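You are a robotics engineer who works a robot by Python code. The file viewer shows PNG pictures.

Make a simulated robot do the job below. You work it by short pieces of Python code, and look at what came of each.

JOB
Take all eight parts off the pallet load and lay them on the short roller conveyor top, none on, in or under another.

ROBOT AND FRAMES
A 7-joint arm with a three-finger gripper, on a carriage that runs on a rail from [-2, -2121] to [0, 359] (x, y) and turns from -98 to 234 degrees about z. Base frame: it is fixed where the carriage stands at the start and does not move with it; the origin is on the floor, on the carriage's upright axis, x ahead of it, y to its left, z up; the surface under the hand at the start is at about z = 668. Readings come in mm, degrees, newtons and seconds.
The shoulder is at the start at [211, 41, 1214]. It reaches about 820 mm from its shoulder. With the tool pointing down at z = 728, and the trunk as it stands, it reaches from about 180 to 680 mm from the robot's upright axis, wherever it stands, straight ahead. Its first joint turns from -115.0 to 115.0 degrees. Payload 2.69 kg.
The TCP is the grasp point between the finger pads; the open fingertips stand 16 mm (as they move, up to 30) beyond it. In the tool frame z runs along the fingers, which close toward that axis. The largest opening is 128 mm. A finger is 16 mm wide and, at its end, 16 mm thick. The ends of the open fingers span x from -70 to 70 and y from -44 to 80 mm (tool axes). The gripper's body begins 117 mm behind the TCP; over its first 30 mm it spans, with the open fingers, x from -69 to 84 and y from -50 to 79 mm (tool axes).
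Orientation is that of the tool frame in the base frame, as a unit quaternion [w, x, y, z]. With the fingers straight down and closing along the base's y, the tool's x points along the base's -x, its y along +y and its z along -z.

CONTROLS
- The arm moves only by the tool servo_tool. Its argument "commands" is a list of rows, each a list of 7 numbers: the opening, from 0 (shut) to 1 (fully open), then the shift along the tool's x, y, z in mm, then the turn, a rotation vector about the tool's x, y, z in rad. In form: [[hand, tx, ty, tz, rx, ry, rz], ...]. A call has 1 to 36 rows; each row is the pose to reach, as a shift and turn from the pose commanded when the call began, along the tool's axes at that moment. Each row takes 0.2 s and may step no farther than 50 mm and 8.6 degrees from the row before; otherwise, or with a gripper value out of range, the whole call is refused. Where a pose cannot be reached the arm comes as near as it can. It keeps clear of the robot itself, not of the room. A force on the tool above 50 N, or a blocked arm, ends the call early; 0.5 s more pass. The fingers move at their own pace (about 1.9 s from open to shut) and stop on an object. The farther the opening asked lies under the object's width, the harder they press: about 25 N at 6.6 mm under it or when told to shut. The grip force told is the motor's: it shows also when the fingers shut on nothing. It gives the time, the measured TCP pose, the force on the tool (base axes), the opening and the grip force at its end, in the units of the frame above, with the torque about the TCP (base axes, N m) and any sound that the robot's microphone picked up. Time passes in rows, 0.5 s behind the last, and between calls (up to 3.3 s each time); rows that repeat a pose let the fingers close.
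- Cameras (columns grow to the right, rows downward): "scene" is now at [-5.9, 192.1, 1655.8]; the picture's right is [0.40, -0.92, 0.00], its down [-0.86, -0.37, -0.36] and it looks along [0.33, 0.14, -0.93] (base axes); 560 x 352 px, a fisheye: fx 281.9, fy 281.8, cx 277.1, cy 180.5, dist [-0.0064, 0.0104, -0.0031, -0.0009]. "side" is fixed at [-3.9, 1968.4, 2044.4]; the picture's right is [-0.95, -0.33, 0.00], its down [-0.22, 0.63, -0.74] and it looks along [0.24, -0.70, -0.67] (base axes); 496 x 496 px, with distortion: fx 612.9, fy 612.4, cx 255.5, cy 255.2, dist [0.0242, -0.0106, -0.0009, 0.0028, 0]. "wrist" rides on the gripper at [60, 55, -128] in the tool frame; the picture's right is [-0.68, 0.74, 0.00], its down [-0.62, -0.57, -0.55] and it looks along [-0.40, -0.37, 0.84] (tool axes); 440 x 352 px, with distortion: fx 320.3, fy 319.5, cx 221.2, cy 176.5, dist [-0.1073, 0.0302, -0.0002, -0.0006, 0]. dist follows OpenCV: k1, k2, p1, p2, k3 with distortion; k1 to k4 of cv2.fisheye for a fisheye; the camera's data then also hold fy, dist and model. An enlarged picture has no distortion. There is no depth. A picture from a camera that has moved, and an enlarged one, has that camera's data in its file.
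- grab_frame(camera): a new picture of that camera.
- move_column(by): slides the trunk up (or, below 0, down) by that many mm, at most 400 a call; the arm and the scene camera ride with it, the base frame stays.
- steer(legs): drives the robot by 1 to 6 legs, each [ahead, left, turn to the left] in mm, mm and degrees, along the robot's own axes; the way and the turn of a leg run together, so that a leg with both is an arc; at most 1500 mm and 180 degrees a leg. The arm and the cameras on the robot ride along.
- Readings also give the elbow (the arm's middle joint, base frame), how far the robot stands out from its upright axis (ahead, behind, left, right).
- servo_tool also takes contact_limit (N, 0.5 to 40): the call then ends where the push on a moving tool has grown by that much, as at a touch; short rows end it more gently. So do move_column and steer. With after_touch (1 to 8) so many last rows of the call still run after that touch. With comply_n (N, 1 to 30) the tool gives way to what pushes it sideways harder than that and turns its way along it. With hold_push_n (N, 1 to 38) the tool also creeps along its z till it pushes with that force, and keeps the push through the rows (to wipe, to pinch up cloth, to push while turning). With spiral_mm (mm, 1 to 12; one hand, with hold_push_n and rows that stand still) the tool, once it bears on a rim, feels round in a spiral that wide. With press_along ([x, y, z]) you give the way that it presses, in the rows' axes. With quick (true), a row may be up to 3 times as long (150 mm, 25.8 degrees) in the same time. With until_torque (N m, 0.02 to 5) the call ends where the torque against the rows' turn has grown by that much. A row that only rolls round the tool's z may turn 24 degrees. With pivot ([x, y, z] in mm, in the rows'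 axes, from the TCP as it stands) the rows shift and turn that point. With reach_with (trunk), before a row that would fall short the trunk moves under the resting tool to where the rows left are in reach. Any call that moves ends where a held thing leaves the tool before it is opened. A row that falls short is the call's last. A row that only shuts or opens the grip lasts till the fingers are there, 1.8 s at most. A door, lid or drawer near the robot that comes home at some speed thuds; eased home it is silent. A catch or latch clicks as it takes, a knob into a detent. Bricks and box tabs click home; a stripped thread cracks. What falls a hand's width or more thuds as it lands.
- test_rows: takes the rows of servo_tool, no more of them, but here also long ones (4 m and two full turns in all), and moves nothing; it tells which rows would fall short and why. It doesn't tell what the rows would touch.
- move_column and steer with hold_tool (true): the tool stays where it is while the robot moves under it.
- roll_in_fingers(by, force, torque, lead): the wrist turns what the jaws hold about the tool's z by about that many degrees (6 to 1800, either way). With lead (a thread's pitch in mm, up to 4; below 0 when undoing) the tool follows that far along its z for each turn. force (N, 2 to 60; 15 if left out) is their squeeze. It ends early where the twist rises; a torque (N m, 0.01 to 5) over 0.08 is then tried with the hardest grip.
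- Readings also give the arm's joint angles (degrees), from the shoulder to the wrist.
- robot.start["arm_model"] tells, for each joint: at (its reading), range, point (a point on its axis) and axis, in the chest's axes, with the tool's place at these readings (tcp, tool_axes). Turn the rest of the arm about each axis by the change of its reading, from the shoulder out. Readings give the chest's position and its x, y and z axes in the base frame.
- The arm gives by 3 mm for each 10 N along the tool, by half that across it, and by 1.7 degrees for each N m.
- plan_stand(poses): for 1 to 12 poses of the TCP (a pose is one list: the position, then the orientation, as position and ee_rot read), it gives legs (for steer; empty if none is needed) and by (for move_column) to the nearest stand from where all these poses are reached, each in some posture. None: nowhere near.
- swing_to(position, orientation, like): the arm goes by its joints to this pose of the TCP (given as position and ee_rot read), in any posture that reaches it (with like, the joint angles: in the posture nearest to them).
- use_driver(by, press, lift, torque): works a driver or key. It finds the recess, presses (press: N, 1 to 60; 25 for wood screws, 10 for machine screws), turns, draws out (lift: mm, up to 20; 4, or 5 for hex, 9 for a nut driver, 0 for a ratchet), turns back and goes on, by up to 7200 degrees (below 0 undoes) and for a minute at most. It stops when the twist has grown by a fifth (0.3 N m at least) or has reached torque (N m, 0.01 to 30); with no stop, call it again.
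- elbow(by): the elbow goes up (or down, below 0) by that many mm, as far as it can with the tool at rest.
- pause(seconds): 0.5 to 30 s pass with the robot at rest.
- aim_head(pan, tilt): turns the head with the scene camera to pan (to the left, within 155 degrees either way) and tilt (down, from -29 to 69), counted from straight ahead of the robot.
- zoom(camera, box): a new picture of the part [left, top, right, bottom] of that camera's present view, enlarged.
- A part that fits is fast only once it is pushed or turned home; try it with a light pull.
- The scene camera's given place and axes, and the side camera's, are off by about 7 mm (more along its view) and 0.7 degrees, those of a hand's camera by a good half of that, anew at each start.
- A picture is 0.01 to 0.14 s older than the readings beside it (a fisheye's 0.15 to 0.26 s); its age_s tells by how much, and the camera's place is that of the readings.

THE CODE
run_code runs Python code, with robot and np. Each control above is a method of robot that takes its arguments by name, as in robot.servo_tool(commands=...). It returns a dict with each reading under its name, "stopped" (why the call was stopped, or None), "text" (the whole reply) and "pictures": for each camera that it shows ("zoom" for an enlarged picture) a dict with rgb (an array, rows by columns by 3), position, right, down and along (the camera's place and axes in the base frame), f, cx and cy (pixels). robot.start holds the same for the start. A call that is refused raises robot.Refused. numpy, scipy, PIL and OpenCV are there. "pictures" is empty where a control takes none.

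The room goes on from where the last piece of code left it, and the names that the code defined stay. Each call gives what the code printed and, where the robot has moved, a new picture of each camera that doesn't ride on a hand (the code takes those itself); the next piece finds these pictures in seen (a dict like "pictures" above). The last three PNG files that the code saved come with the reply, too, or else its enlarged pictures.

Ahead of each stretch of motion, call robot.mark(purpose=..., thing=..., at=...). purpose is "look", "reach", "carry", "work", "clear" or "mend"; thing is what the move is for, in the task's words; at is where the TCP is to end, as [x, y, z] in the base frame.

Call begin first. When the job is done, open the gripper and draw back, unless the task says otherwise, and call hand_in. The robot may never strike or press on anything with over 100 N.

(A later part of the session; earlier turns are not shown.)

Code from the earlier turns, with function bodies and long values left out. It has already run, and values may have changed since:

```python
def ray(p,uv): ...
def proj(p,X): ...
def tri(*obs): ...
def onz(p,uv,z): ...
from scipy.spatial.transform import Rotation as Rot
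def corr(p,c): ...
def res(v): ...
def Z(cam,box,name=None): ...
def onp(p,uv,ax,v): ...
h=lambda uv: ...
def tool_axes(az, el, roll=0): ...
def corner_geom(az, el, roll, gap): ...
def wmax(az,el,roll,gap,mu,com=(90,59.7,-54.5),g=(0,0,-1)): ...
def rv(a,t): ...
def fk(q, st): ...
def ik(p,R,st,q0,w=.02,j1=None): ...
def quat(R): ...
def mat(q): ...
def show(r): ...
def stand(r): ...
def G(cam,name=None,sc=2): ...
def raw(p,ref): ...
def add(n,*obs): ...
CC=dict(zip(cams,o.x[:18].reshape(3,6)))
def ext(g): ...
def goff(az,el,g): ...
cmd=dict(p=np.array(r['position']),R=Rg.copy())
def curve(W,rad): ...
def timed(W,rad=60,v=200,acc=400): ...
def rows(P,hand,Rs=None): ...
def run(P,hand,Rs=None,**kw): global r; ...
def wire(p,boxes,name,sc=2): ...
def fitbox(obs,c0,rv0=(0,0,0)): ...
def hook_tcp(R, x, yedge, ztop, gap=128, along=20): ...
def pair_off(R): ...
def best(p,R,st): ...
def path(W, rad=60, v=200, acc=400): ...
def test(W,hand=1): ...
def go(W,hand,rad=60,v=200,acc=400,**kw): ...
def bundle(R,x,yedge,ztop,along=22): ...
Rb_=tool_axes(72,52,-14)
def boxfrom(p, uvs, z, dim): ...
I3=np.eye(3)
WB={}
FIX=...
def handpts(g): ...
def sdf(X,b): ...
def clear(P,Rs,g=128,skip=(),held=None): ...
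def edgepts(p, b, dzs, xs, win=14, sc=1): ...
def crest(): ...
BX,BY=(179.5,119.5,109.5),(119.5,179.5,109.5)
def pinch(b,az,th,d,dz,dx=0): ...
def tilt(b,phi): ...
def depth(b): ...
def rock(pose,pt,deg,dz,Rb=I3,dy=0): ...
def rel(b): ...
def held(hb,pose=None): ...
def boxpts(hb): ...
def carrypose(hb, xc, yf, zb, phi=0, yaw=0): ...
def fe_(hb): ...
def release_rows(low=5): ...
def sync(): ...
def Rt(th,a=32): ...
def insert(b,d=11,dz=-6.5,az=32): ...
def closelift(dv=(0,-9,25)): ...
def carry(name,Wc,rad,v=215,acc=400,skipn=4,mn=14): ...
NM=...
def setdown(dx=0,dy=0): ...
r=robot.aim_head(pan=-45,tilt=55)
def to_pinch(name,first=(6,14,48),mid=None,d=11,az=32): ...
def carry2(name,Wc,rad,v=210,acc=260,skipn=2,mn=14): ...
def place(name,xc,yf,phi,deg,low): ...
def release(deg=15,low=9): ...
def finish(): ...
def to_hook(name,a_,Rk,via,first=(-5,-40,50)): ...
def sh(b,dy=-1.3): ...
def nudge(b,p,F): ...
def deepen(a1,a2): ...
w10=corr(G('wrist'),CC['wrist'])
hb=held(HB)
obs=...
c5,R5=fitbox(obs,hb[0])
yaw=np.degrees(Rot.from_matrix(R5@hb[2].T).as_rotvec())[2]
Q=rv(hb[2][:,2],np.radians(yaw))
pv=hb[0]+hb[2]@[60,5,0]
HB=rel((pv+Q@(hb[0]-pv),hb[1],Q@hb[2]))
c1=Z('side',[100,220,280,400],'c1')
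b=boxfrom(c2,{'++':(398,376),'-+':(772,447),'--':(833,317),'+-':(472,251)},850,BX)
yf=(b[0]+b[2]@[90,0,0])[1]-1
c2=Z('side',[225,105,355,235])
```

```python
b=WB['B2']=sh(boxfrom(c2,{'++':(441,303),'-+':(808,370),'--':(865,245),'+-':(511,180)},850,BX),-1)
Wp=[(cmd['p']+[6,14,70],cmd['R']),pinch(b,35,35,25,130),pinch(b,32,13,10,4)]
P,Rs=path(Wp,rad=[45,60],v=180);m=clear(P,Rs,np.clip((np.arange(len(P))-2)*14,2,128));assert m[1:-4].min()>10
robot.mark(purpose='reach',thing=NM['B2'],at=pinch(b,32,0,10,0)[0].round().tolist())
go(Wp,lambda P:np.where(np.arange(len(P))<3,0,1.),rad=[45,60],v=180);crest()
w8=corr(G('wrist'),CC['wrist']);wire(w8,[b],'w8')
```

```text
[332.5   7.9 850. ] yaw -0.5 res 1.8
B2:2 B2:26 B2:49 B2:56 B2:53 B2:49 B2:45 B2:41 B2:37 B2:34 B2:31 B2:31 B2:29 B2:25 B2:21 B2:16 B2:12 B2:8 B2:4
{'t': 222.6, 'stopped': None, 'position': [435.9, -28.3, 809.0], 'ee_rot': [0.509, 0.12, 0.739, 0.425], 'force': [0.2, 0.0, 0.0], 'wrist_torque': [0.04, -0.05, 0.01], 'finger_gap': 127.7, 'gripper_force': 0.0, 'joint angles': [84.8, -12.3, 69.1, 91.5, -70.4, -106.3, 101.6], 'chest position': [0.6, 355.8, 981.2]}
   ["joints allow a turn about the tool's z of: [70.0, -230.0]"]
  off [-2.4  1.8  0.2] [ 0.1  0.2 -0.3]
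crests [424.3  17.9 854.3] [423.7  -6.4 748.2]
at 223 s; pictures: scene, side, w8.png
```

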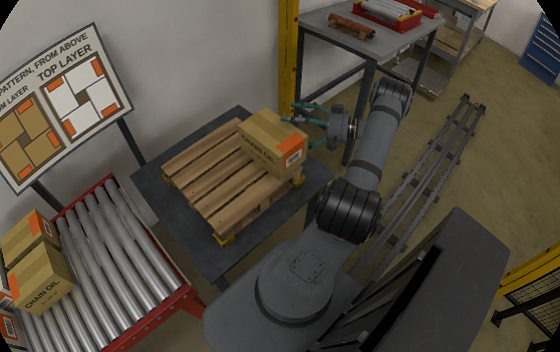

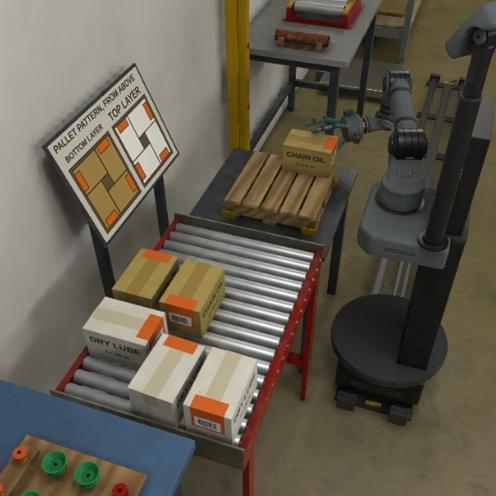

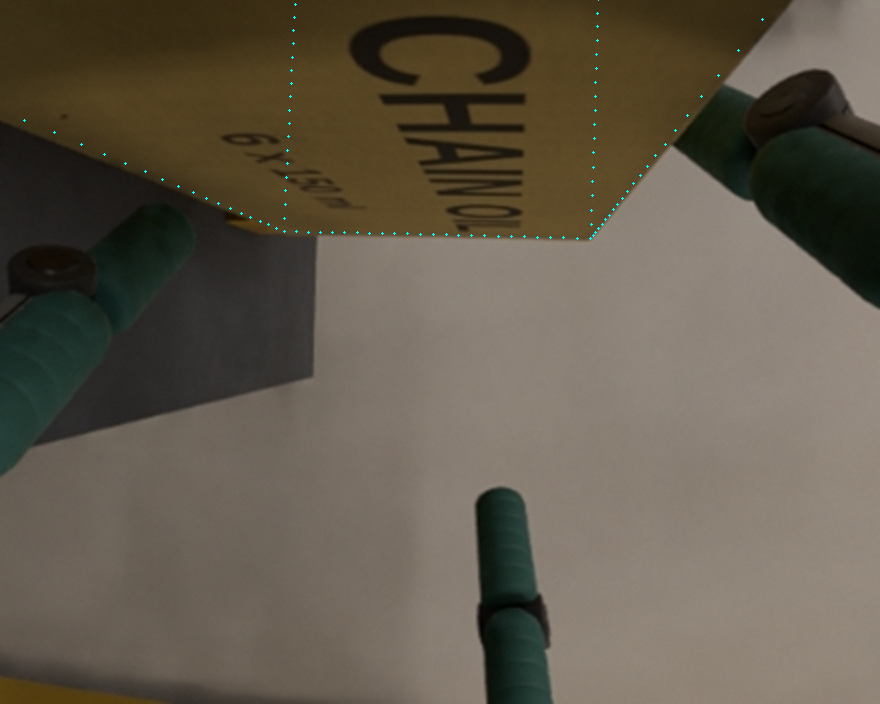

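```python
b=WB['B2']=sh(b,-.8)
insert(b,d=9,dz=-6.5)
w8=corr(G('wrist'),CC['wrist']);wire(w8,[b],'w8')
```

```text
{'t': 224.7, 'stopped': None, 'position': [440.4, -20.2, 792.7], 'ee_rot': [0.493, 0.175, 0.682, 0.511], 'force': [1.8, 0.7, 9.8], 'wrist_torque': [0.27, 0.14, -0.06], 'finger_gap': 128.1, 'gripper_force': 1.2, 'joint angles': [82.9, -10.4, 78.4, 85.1, -64.4, -115.6, 115.1], 'chest position': [0.3, 356.4, 981.7]}
   ["joints allow a turn about the tool's z of: [50.0, -260.0]"]
  off [2.  0.  2.8] [ 0.3 -0.2  0.1]
crests [428.1  14.1 847.4] [428.5  15.2 738.6]
depths [95.5  8.7 -2.6] [  95.9    9.9 -111.4]
at 225 s; pictures: scene, side, w8.png
```

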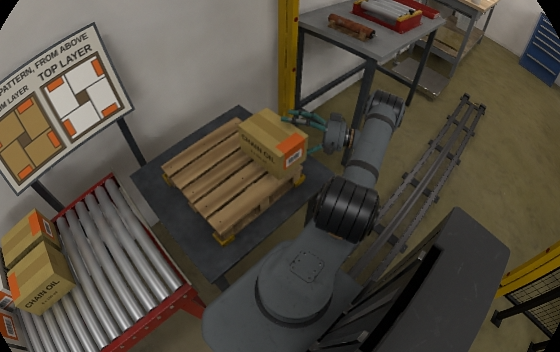

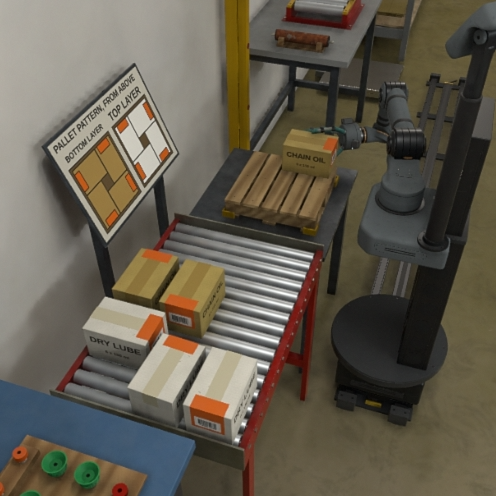

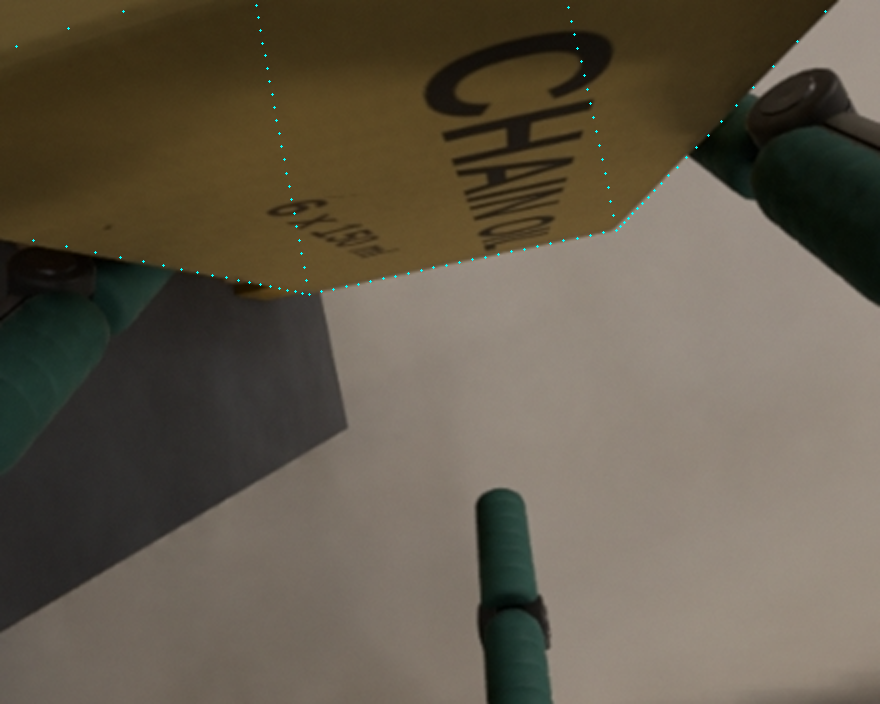

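```python
b=(b[0]+[0,0,-2],b[1],b[2]);HB=rel(b)
robot.mark(purpose='carry',thing=NM['B2'],at=carrypose(HB,374,900,738,15)[0].round().tolist())
closelift((0,0,25));print(fe_(HB))
assert r['finger_gap']>125 and not r['stopped']
w9=corr(G('wrist'),CC['wrist']);wire(w9,[held(HB)],'w9')
Wc=[carrypose(HB,450,15,825,-2),carrypose(HB,655,300,880,-4),carrypose(HB,655,640,915,-2),carrypose(HB,480,850,905,3),carrypose(HB,368,895,870,9)]
carry2('B2',Wc,[50,170,170,90],v=205,acc=260,mn=10)
w10=corr(G('wrist'),CC['wrist']);wire(w10,[held(HB)],'w10')
c1=Z('side',[150,230,310,390]);wire(c1,[held(HB)],'c1')
```

```text
{'t': 227.2, 'stopped': None, 'position': [440.2, -22.0, 817.4], 'ee_rot': [0.494, 0.169, 0.687, 0.505], 'force': [1.3, 0.2, -11.7], 'wrist_torque': [-0.93, -0.18, 0.0], 'finger_gap': 127.5, 'gripper_force': 22.3, 'joint angles': [83.0, -10.5, 73.6, 88.6, -64.6, -115.5, 115.2], 'chest position': [0.9, 356.0, 980.8]}
   ["joints allow a turn about the tool's z of: [50.0, -270.0]"]
  off [ 1.8 -1.8  2.5] [-0.8 -0.2  0.3]
(array([422.6, 122. , 760.4]), array([-1.1, -0. , -0.3]))
33
pallet:15 pallet:23 pallet:37 pallet:50 pallet:59 pallet:64 pallet:69 pallet:75 pallet:81 pallet:86 pallet:92 pallet:98 sign:98 sign:88 sign:82 sign:78 sign:77 sign:79 sign:83 sign:91 B4:78 B4:64 B1:63 B1:63 B4:51 B4:38 B4:36 B4:42 B4:44 B4:38 B4:33 B4:37 B4:39
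{'t': 234.3, 'stopped': None, 'position': [385.5, 879.5, 940.9], 'ee_rot': [0.502, 0.129, 0.72, 0.46], 'force': [0.3, 0.1, -11.1], 'wrist_torque': [-0.92, -0.21, 0.05], 'finger_gap': 127.5, 'gripper_force': 22.0, 'joint angles': [-27.7, -71.1, 38.6, 126.2, 97.9, -96.1, 67.6], 'chest position': [1.1, 355.6, 976.2]}
   ["joints allow a turn about the tool's z of: [150.0, -250.0]"]
  off [-0.8 -0.3 -5.3] [-0.  -0.2  0.5]
(array([ 366.3, 1014. ,  864.6]), array([-9. , -0.3,  0.5]))
at 234 s; pictures: scene, side, w9.png, w10.png, c1.png
```

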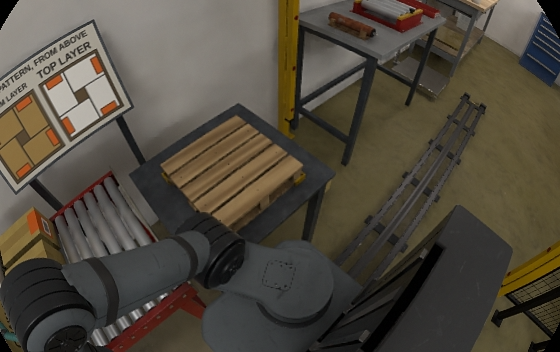

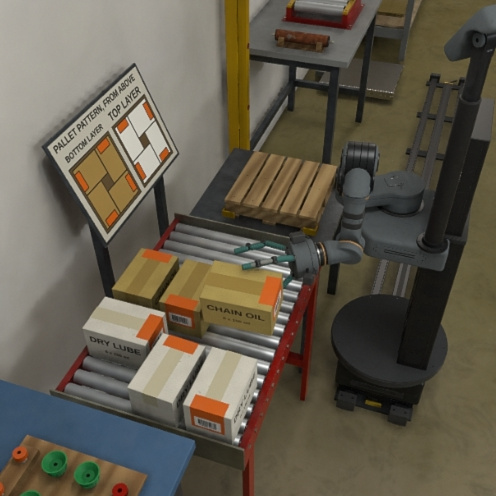

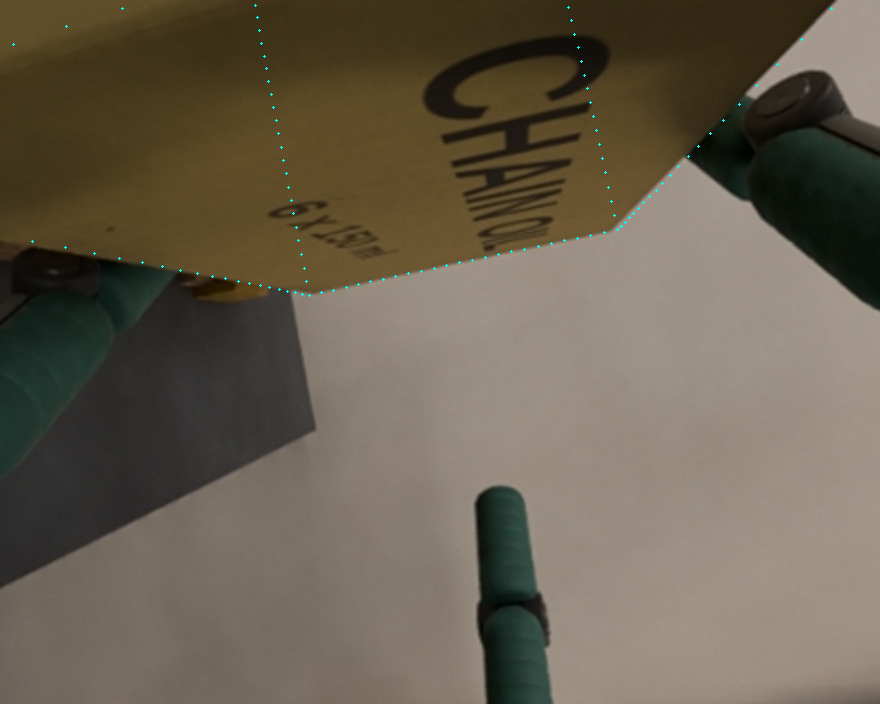

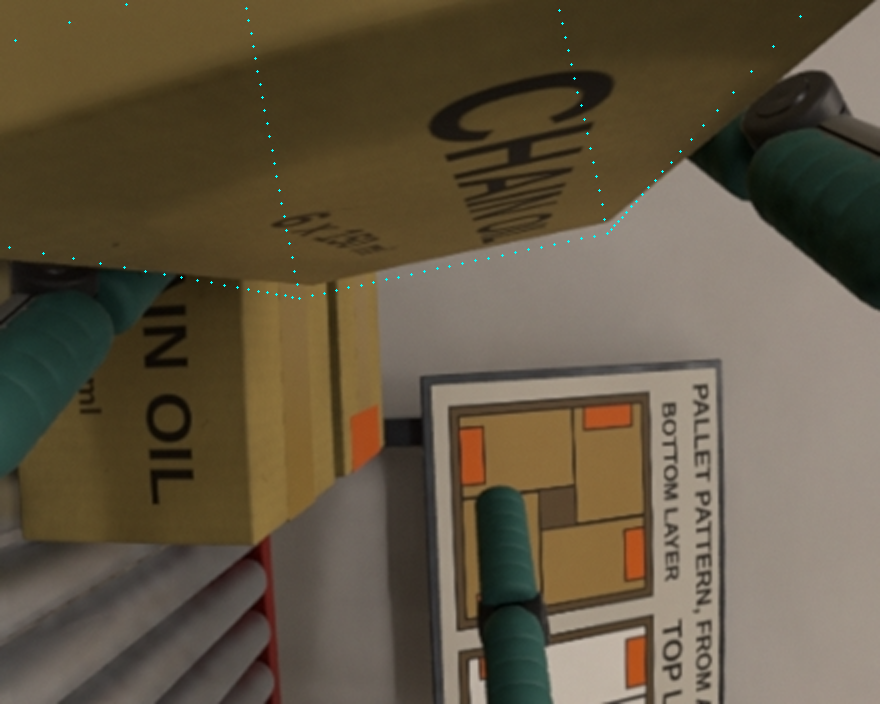

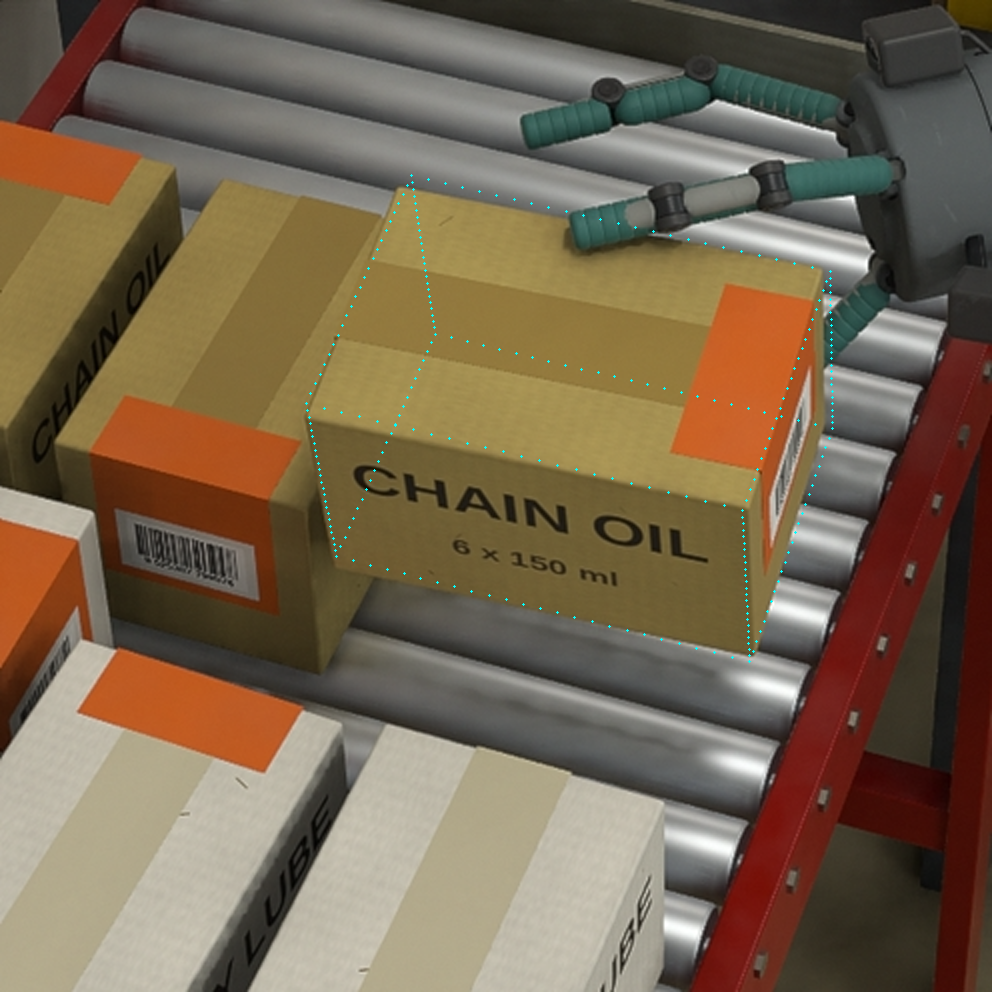

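```python
import inspect
hb=held(HB);Q=rv(hb[2][:,2],np.radians(2.5));pv=hb[0]+hb[2]@[90,5,0];HB=rel((pv+Q@(hb[0]-pv),hb[1],Q@hb[2]))
robot.mark(purpose='carry',thing=NM['B2'],at=carrypose(HB,375,900,735,15)[0].round().tolist())
place('B2',375,900,15,17.5,14)
print(r['wrist_torque'])
```

```text
B4:35 B4:29 B4:23 B4:21 B4:20 conv:17 conv:11
{'t': 236.3, 'stopped': None, 'position': [392.4, 891.7, 839.6], 'ee_rot': [0.521, 0.122, 0.741, 0.406], 'force': [-0.5, -0.2, -9.2], 'wrist_torque': [-0.88, -0.15, -0.01], 'finger_gap': 127.5, 'gripper_force': 21.7, 'joint angles': [-30.9, -66.7, 56.9, 116.1, 99.8, -96.3, 69.8], 'chest position': [0.9, 355.8, 976.0]}
   ["joints allow a turn about the tool's z of: [160.0, -260.0]"]
  off [ 0.4 -1.1  0.5] [-0.3  0.4 -0.3]
[ 375.4 1018.1  749.1]
{'t': 238.1, 'stopped': "stopped in row 5: the force on the tool changed by as much as was asked; the commanded pose now lies on the row's line, as far along as the tool got", 'position': [390.5, 894.3, 824.5], 'ee_rot': [0.523, 0.125, 0.736, 0.412], 'force': [0.5, 1.6, -7.5], 'wrist_torque': [-0.54, -0.24, 0.02], 'finger_gap': 127.5, 'gripper_force': 22.0, 'joint angles': [-31.0, -66.9, 61.0, 113.6, 100.6, -98.1, 72.8], 'chest position': [0.9, 355.8, 975.9]}
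   ["joints allow a turn about the tool's z of: [170.0, -260.0]", "stopped in row 5: the force on the tool changed by as much as was asked; the commanded pose now lies on the row's line, as far along as the tool got"]
(array([ 374.3, 1022.1,  735.8]), array([-14.4,   0. ,  -0.3]))
crests [379.7 941.6 868.9] [380.  915.7 763.2]
{'t': 240.8, 'stopped': None, 'position': [390.6, 881.3, 827.1], 'ee_rot': [0.535, 0.037, 0.793, 0.29], 'force': [-1.0, 0.2, -0.2], 'wrist_torque': [-0.02, 0.03, -0.02], 'finger_gap': 128.1, 'gripper_force': 0.0, 'joint angles': [-35.7, -61.0, 52.0, 119.5, 98.9, -86.0, 47.8], 'chest position': [0.2, 356.9, 975.5]}
   ["joints allow a turn about the tool's z of: [190.0, -230.0]"]
  off [ 0.1 -1.8  0.3] [-1.   0.1  0.4]
crests [379.5 940.1 854.2] [380.  882.1 762.2]
[-0.02, 0.03, -0.02]
at 241 s; pictures: scene, side
```

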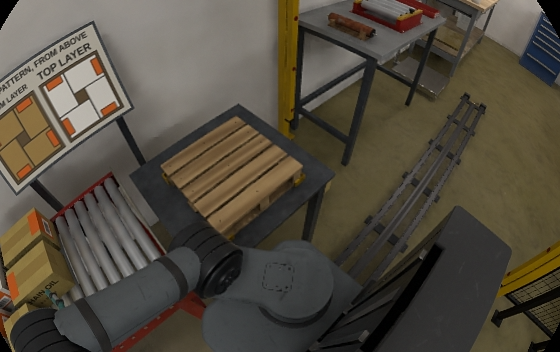

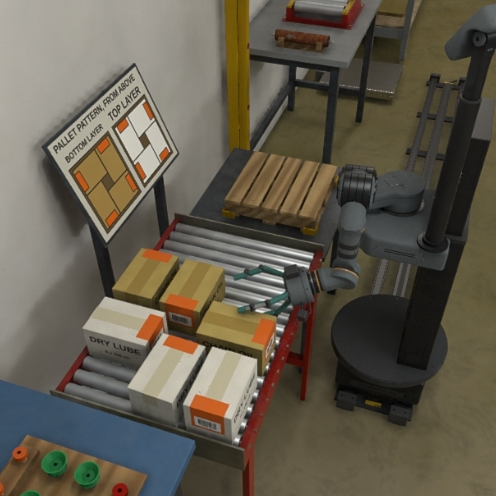

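```python
WB['B2']=(np.array([284.,903,847.5]),WB['B2'][1],I3)
sync()
W=[(cmd['p']+[-2,-22,30],cmd['R']),(cmd['p']+[0,-50,110],cmd['R'])]
P,Rs=path(W,rad=20,v=150,acc=350);clear(P,Rs)
robot.mark(purpose='clear',thing='part set on the conveyor',at=W[-1][0].round().tolist())
go(W,1,rad=20,v=150,acc=350)
print(r['text'])
p=Z('side',[60,190,330,460],'a.png')
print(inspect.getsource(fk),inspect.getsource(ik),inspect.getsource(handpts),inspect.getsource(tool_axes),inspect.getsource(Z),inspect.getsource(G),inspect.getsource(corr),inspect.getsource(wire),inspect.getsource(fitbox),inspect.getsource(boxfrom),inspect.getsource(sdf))
print(robot.start['arm_model'])
```

```text
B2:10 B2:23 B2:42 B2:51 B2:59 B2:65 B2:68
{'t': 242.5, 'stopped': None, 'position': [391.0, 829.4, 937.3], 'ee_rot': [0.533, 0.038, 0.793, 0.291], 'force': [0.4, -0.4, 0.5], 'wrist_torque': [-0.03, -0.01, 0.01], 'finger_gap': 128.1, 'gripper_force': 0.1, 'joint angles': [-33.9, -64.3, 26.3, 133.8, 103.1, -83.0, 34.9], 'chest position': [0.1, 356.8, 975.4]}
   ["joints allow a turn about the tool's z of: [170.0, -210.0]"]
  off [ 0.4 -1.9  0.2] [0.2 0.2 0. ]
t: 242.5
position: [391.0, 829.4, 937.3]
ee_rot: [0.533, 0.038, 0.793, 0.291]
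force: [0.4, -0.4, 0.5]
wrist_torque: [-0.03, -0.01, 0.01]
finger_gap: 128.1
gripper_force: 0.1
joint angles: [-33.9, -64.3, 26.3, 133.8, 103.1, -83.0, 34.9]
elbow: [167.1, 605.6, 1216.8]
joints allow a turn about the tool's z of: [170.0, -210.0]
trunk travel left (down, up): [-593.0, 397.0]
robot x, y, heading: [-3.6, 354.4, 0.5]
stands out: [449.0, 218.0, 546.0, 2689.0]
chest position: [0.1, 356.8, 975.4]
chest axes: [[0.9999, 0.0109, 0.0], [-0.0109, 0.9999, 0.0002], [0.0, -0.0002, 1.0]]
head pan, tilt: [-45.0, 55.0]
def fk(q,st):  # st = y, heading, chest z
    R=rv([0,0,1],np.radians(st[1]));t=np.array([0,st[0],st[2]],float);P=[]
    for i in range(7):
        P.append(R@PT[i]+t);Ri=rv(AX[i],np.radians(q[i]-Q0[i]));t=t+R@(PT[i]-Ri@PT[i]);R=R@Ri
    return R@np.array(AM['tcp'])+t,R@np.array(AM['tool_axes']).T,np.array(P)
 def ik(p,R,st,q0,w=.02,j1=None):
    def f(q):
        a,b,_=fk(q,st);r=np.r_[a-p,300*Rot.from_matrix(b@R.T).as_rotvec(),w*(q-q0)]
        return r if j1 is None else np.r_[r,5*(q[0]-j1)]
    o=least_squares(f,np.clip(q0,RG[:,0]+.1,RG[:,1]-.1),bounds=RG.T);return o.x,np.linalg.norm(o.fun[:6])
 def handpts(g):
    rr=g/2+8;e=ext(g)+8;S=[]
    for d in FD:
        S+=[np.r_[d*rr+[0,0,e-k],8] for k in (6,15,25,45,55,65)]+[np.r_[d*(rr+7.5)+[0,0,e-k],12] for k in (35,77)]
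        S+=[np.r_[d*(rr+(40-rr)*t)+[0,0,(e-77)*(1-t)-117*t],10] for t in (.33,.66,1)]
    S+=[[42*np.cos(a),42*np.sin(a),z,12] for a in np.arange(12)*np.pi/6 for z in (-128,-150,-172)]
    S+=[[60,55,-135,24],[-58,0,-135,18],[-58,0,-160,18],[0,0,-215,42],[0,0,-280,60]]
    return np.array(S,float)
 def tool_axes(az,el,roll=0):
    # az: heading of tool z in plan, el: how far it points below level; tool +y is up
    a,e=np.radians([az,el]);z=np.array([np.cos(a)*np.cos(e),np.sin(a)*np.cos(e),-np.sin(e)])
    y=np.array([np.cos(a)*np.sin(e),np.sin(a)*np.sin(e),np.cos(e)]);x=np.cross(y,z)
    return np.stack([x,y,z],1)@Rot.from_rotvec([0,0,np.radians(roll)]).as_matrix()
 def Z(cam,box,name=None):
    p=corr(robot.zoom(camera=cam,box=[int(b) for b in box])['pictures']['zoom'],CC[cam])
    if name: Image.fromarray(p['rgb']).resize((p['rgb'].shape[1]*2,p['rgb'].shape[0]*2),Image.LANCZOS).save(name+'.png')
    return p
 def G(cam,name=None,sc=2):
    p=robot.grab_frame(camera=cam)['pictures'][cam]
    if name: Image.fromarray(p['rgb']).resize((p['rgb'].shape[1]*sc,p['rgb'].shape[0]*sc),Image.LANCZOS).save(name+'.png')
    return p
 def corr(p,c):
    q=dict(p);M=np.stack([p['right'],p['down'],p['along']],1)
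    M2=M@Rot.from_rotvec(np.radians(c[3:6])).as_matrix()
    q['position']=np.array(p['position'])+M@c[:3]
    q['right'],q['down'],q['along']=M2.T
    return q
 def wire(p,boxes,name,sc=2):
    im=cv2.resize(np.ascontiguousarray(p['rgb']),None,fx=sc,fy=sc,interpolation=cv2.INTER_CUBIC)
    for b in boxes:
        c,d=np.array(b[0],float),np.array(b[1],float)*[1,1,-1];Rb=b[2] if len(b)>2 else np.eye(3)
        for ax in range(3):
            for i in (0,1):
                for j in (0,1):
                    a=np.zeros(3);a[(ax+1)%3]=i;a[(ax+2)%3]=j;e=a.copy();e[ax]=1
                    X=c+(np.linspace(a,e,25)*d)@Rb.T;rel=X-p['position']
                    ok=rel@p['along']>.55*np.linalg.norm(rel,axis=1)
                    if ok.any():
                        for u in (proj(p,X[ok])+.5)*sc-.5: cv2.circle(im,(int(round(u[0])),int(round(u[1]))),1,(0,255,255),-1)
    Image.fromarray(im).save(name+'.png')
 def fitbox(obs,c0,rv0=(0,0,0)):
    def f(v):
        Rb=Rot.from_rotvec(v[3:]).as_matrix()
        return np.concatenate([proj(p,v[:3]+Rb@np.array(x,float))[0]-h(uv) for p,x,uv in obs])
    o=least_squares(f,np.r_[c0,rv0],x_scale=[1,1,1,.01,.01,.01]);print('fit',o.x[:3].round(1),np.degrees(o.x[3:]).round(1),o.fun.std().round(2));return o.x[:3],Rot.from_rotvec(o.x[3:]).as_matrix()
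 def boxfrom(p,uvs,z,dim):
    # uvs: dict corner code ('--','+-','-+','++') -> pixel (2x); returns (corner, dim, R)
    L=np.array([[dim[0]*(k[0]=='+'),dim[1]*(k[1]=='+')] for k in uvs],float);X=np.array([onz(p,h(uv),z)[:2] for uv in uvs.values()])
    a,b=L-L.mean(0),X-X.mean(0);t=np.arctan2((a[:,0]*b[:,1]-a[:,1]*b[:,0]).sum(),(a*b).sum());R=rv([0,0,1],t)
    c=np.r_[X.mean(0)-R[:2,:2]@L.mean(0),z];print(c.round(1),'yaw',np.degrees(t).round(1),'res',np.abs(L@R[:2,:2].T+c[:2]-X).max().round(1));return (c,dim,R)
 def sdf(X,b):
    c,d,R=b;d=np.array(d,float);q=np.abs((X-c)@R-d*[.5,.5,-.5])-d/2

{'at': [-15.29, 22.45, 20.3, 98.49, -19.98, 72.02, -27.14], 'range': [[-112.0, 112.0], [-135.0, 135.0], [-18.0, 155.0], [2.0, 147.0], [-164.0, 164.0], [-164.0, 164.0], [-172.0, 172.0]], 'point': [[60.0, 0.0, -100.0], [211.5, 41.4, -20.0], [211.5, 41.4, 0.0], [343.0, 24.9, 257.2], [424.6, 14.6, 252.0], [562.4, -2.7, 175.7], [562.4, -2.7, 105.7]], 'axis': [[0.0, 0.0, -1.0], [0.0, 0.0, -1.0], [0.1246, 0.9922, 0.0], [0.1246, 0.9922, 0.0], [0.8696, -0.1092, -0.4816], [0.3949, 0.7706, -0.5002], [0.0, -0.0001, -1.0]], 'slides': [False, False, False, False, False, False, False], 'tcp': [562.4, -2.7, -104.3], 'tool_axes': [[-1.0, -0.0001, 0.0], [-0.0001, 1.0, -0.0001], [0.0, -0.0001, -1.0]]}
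at 242 s; pictures: scene, side, a.png.png
```

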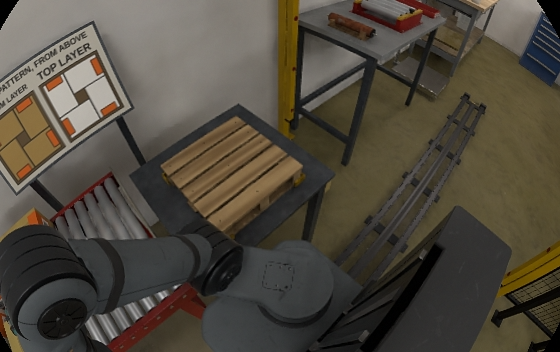

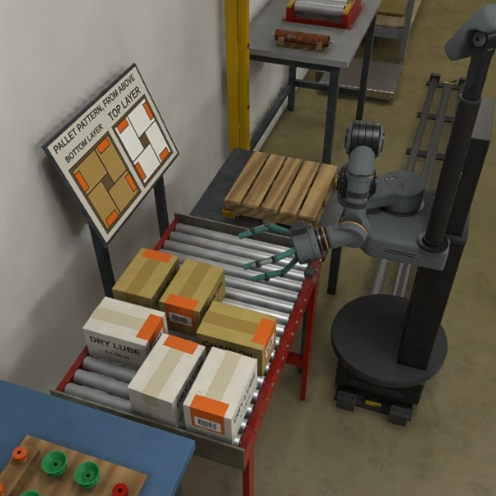

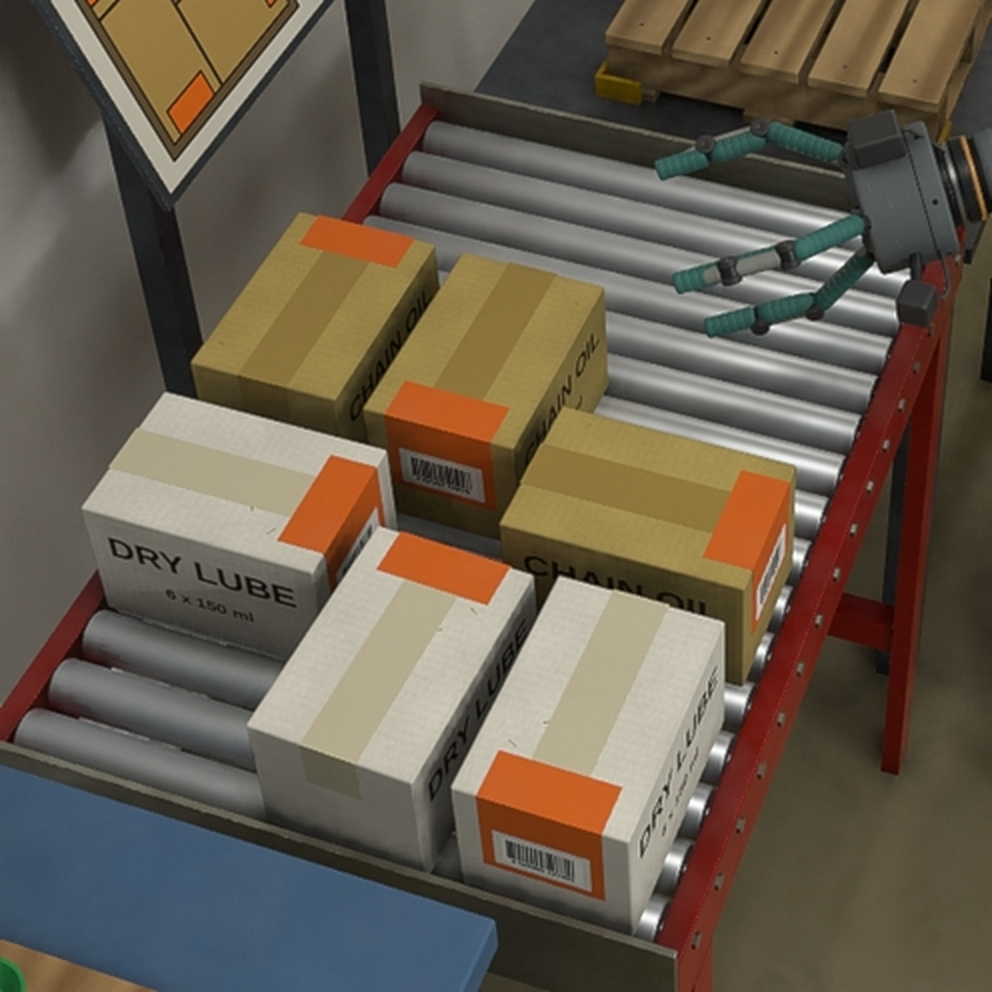

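```python
robot.mark(purpose='mend',thing='the two parts that fell to the floor',at=[391,85,937])
r=robot.steer(legs=[[-6,-745,0]]);print(r['text'])
r=robot.aim_head(pan=-15,tilt=66);print(r['text'])
p=G('scene','a');print(p['position'])
```

```text
t: 246.6
position: [383.9, 84.7, 937.6]
ee_rot: [0.533, 0.033, 0.793, 0.294]
force: [0.3, 0.1, -0.4]
wrist_torque: [-0.02, -0.04, -0.06]
finger_gap: 128.1
gripper_force: 0.1
joint angles: [-34.0, -64.4, 26.4, 133.8, 103.3, -83.2, 35.1]
elbow: [160.4, -146.7, 1217.7]
trunk travel left (down, up): [-593.0, 397.0]
robot x, y, heading: [0.3, -393.3, 1.4]
stands out: [448.0, 219.0, 967.0, 1938.0]
chest position: [0.3, -395.5, 975.9]
chest axes: [[0.9997, 0.0244, 0.0], [-0.0244, 0.9997, -0.0004], [0.0, 0.0005, 1.0]]
head pan, tilt: [-45.0, 55.0]
t: 247.9
position: [384.2, 84.4, 937.6]
ee_rot: [0.532, 0.033, 0.793, 0.294]
force: [-0.3, 0.6, -0.6]
wrist_torque: [-0.01, 0.03, 0.01]
finger_gap: 128.1
gripper_force: 0.0
joint angles: [-34.0, -64.3, 26.4, 133.8, 103.3, -83.2, 35.1]
elbow: [160.4, -146.7, 1217.7]
trunk travel left (down, up): [-593.0, 397.0]
robot x, y, heading: [0.4, -393.7, 1.4]
stands out: [448.0, 219.0, 968.0, 1937.0]
chest position: [0.8, -396.5, 975.8]
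chest axes: [[0.9997, 0.0244, 0.0], [-0.0244, 0.9997, 0.0], [0.0, 0.0, 1.0]]
head pan, tilt: [-15.1, 66.0]
[  -3.  -243.9 1401.2]
at 248 s; pictures: scene, side, a.png
```

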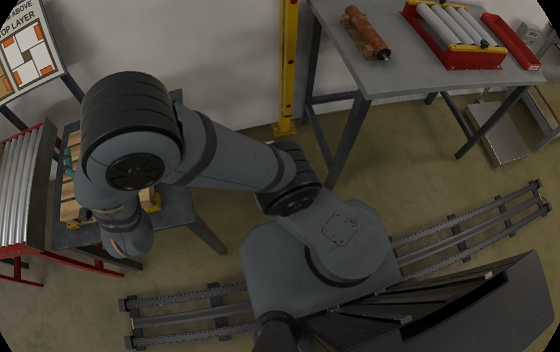

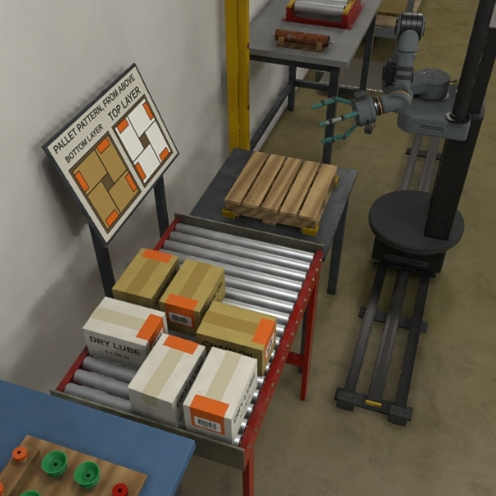

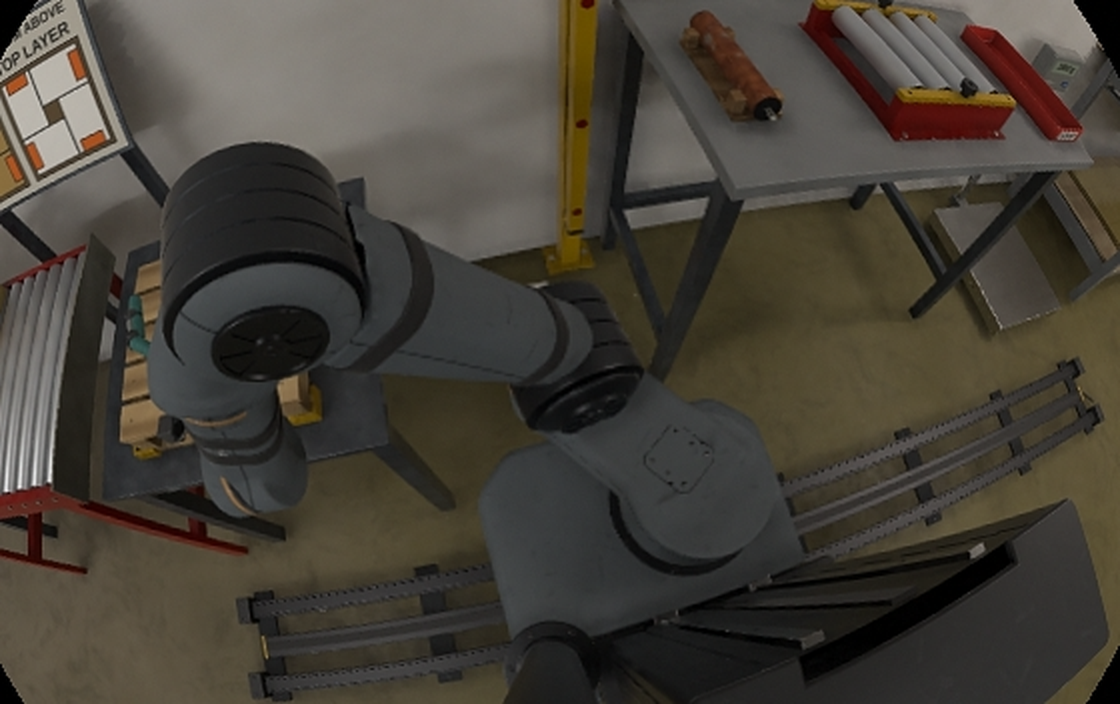

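```python
pS=corr(p,CC['scene'])
for n,uv in dict(leg2near=(660,380),leg2far=(608,248),postbase1=(548,274),postbase2=(594,268),palletleg=(445,510),wall1=(470,262),wall2=(545,247),palletleg2=(283,540),leg2r=(915,318)).items():
    print(n,onz(pS,h(uv),0).round())
for z in (750,800,850,900): print(z,onz(pS,h((731,194)),z).round(),onz(pS,h((613,0)),z).round(),onz(pS,h((1090,160)),z).round())
print(onz(pS,h((388,440)),666).round(),onz(pS,h((365,180)),666).round())
q1=Z('scene',[240,0,420,200],'a')
q2=Z('side',[230,0,430,200],'b')
pw=G('wrist','c')
```

```text
leg2near [ 495. -663.    0.]
leg2far [ 952. -647.    0.]
postbase1 [ 902. -445.   -0.]
postbase2 [ 890. -584.    0.]
palletleg [283. -27.   0.]
wall1 [1004. -225.    0.]
wall2 [1001. -459.    0.]
palletleg2 [283. 433.   0.]
leg2r [  486. -1603.     0.]
750 [ 506. -661.  750.] [1137. -662.  750.] [  525. -1883.   750.]
800 [ 467. -629.  800.] [1051. -630.  800.] [  485. -1759.   800.]
850 [ 428. -598.  850.] [ 964. -599.  850.] [  445. -1635.   850.]
900 [ 389. -566.  900.] [ 878. -567.  900.] [  404. -1511.   900.]
[261. -67. 666.] [769. -70. 666.]
at 248 s; pictures: a.png, b.png, c.png
```

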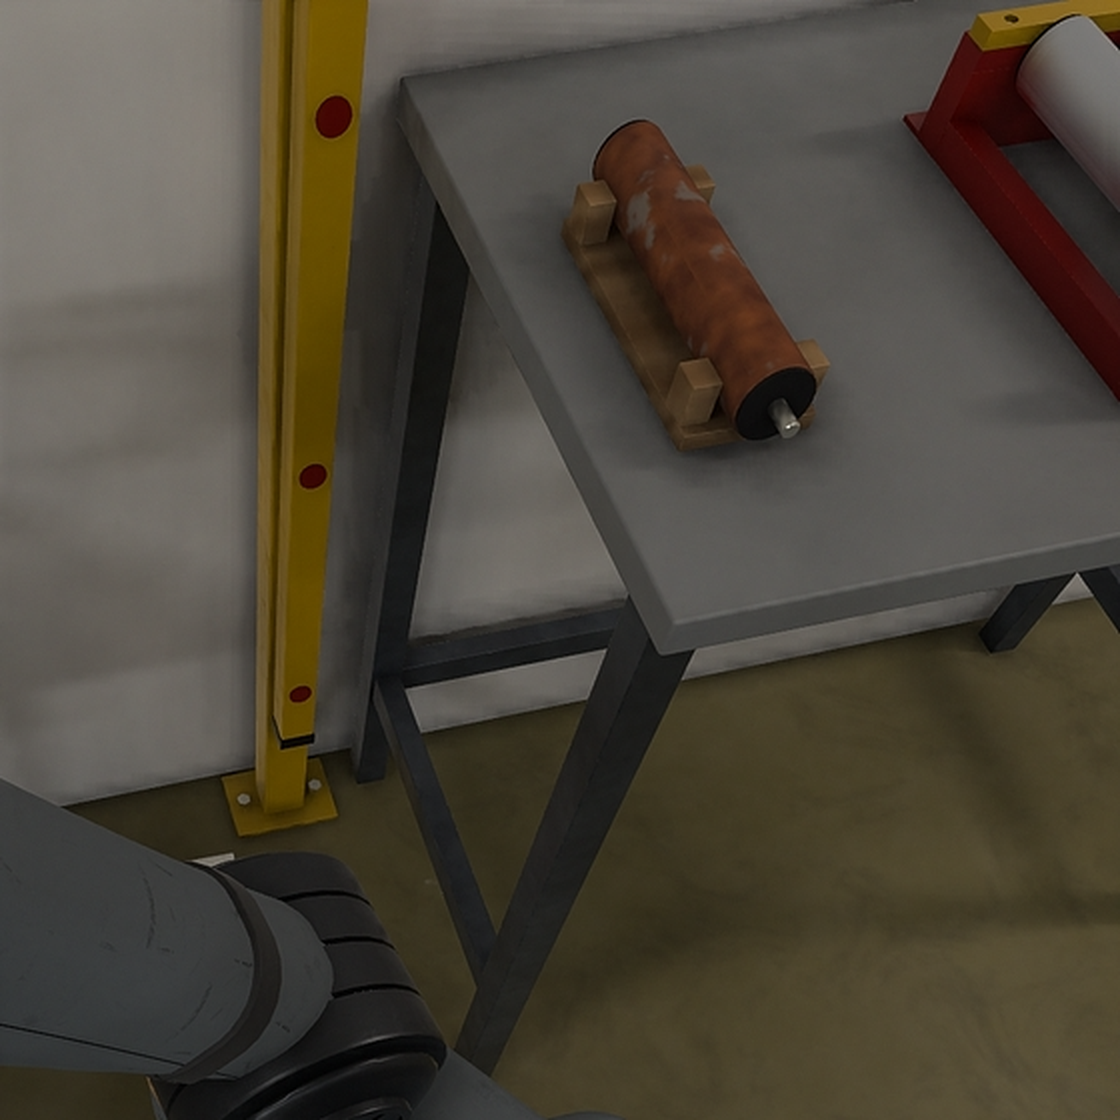

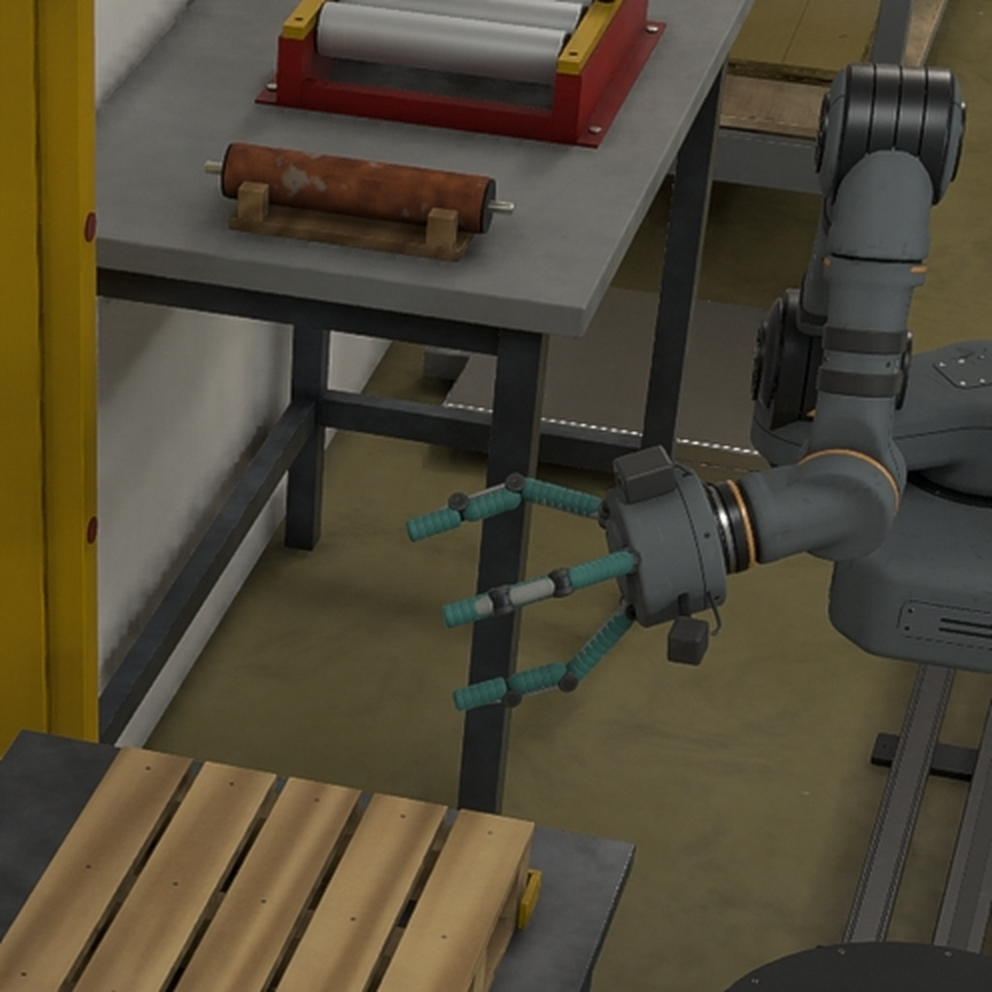

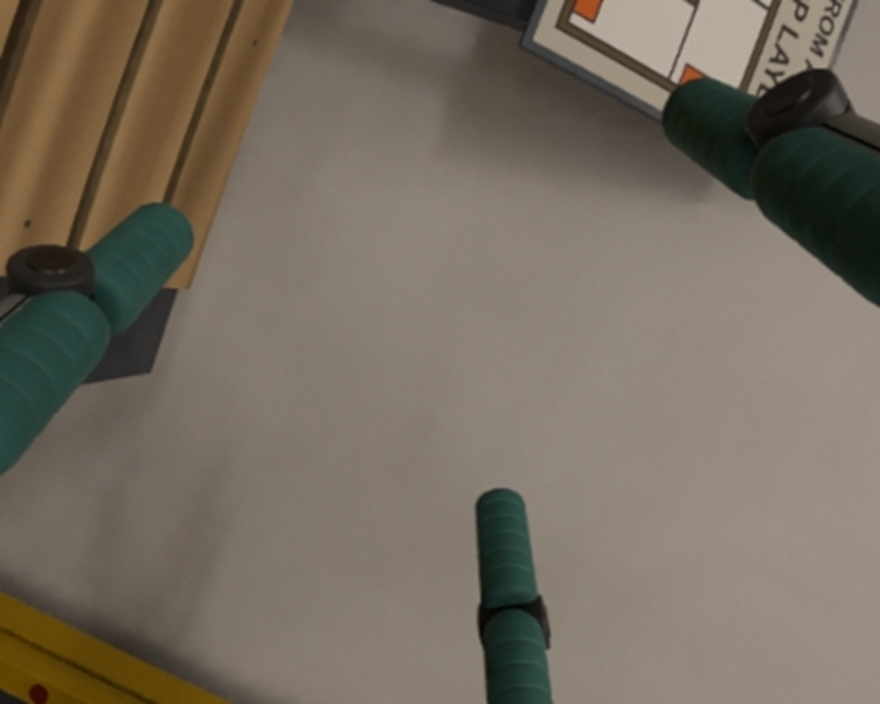

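```python
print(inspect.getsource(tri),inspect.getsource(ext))
try: print(tri([(q1,h((668,627))),(q2,h((583,305)))]))
except Exception as e: print(e)
def stn(): return (r['chest position'][1],np.degrees(np.arctan2(r['chest axes'][0][1],r['chest axes'][0][0])),r['chest position'][2])
Rd=lambda yaw:rv([0,0,1],np.radians(yaw))@np.diag([-1.,1,-1])
FIX['table2']=(np.array([415.,-1640,865]),(560,1052,80),I3)
FIX['roll2']=(np.array([500.,-780,960]),(350,120,100),I3)
FIX['leg2']=(np.array([465.,-680,800]),(60,60,800),I3)
FIX['bar2']=(np.array([465.,-680,240]),(520,55,70),I3)
FIX['post']=(np.array([880.,-555,1800]),(110,80,1800),I3)
FIX['wall']=(np.array([995.,-2000,2000]),(100,4000,2000),I3)
FIX['legA']=(np.array([270.,-55,640]),(50,50,640),I3)
FIX['legB']=(np.array([715.,-55,640]),(50,50,640),I3)
FIX['apron']=(np.array([270.,-55,640]),(495,510,60),I3)
FIX['floor']=(np.array([-1000.,-2000,0]),(3000,4000,100),I3)
q0=np.array(r['joint angles']);st=stn();print(st)
for j1 in (-40,-15,10,35):
    q,e=ik(np.array([440,-340,900.]),Rd(45),st,np.array([j1,0,20,110,-20,70,-60.]),j1=j1);print(q.round(),round(e,1),fk(q,st)[2][[1,3,5]].round().tolist())
    F=[fk(q0+(q-q0)*t,st) for t in np.linspace(0,1,11)]
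    print([f[0].round().tolist() for f in F]);clear([f[0] for f in F],[f[1] for f in F])
```

```text
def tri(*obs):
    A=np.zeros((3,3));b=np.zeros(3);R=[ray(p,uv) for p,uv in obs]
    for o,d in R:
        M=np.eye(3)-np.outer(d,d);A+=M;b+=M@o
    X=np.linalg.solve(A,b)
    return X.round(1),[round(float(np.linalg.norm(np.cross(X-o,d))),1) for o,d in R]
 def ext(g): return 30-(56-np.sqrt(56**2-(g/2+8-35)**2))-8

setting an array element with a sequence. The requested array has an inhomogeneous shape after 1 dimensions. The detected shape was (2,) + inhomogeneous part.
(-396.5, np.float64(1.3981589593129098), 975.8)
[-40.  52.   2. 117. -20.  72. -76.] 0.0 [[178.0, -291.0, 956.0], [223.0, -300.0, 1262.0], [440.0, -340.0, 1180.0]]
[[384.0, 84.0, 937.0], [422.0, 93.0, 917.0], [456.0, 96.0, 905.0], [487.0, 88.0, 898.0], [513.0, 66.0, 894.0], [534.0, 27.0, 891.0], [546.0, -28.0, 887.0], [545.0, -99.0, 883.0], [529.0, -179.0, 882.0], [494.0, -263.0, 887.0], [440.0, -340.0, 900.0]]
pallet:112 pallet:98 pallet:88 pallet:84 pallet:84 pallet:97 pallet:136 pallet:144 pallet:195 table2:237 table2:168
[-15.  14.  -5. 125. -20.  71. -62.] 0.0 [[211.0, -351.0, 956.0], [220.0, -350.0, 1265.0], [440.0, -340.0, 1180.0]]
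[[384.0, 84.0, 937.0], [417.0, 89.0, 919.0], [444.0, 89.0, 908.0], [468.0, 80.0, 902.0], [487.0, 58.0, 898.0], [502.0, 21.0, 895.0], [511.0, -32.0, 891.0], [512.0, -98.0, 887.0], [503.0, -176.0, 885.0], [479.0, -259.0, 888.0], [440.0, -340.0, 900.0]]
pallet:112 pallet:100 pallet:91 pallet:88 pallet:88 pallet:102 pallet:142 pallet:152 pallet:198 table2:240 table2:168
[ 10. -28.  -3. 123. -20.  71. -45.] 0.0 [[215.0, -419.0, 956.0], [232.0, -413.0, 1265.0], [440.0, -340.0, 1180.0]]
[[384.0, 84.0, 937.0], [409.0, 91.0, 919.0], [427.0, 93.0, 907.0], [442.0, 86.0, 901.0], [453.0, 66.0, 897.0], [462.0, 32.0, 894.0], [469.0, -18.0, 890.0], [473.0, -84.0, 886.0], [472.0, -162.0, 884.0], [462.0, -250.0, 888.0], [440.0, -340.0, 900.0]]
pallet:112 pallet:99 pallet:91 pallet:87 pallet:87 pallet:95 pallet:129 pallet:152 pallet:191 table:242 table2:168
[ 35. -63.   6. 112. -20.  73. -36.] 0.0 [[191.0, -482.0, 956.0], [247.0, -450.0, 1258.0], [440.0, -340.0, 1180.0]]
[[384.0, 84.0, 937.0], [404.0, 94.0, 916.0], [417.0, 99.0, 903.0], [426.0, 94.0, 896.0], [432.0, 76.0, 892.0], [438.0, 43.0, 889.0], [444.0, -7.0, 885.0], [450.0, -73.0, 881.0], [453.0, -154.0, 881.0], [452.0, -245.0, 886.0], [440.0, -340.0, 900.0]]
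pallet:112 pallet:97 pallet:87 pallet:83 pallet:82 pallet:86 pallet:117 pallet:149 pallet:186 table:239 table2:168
at 248 s; pictures: none, as the robot has not moved
```

```python
print(tri((q1,h((668,627))),(q2,h((583,305)))))
tp=np.array([440,-365,900.])
q,e=ik(tp,Rd(45),st,np.array([25,-50,0,115,-20,70,-40.]),j1=25);print(q.round())
robot.mark(purpose='mend',thing='the two parts that fell to the floor',at=tp.tolist())
r=robot.swing_to(position=tp.tolist(),orientation=[float(v) for v in quat(Rd(45))],like=q.round(1).tolist());print(r['text']);sync()
pw=G('wrist','a');p=G('scene','b')
```

```text
(array([ 433. , -604. ,  855.9]), [3.1, 3.1])
[ 25. -45.  -0. 120. -20.  71. -43.]
t: 251.9
position: [439.6, -366.2, 900.4]
ee_rot: [0.002, -0.382, 0.924, -0.002]
force: [-0.9, 0.4, 0.1]
wrist_torque: [-0.01, -0.03, -0.02]
finger_gap: 128.1
gripper_force: 0.1
joint angles: [23.1, -42.1, -1.4, 120.9, -19.7, 70.8, -44.0]
elbow: [231.6, -442.6, 1263.7]
trunk travel left (down, up): [-593.0, 397.0]
robot x, y, heading: [0.4, -393.7, 1.4]
stands out: [528.0, 218.0, 968.0, 1937.0]
chest position: [0.8, -396.4, 975.7]
chest axes: [[0.9997, 0.0244, 0.0], [-0.0244, 0.9997, 0.0], [0.0, 0.0, 1.0]]
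head pan, tilt: [-15.1, 66.0]
at 252 s; pictures: scene, side, a.png, b.png
```

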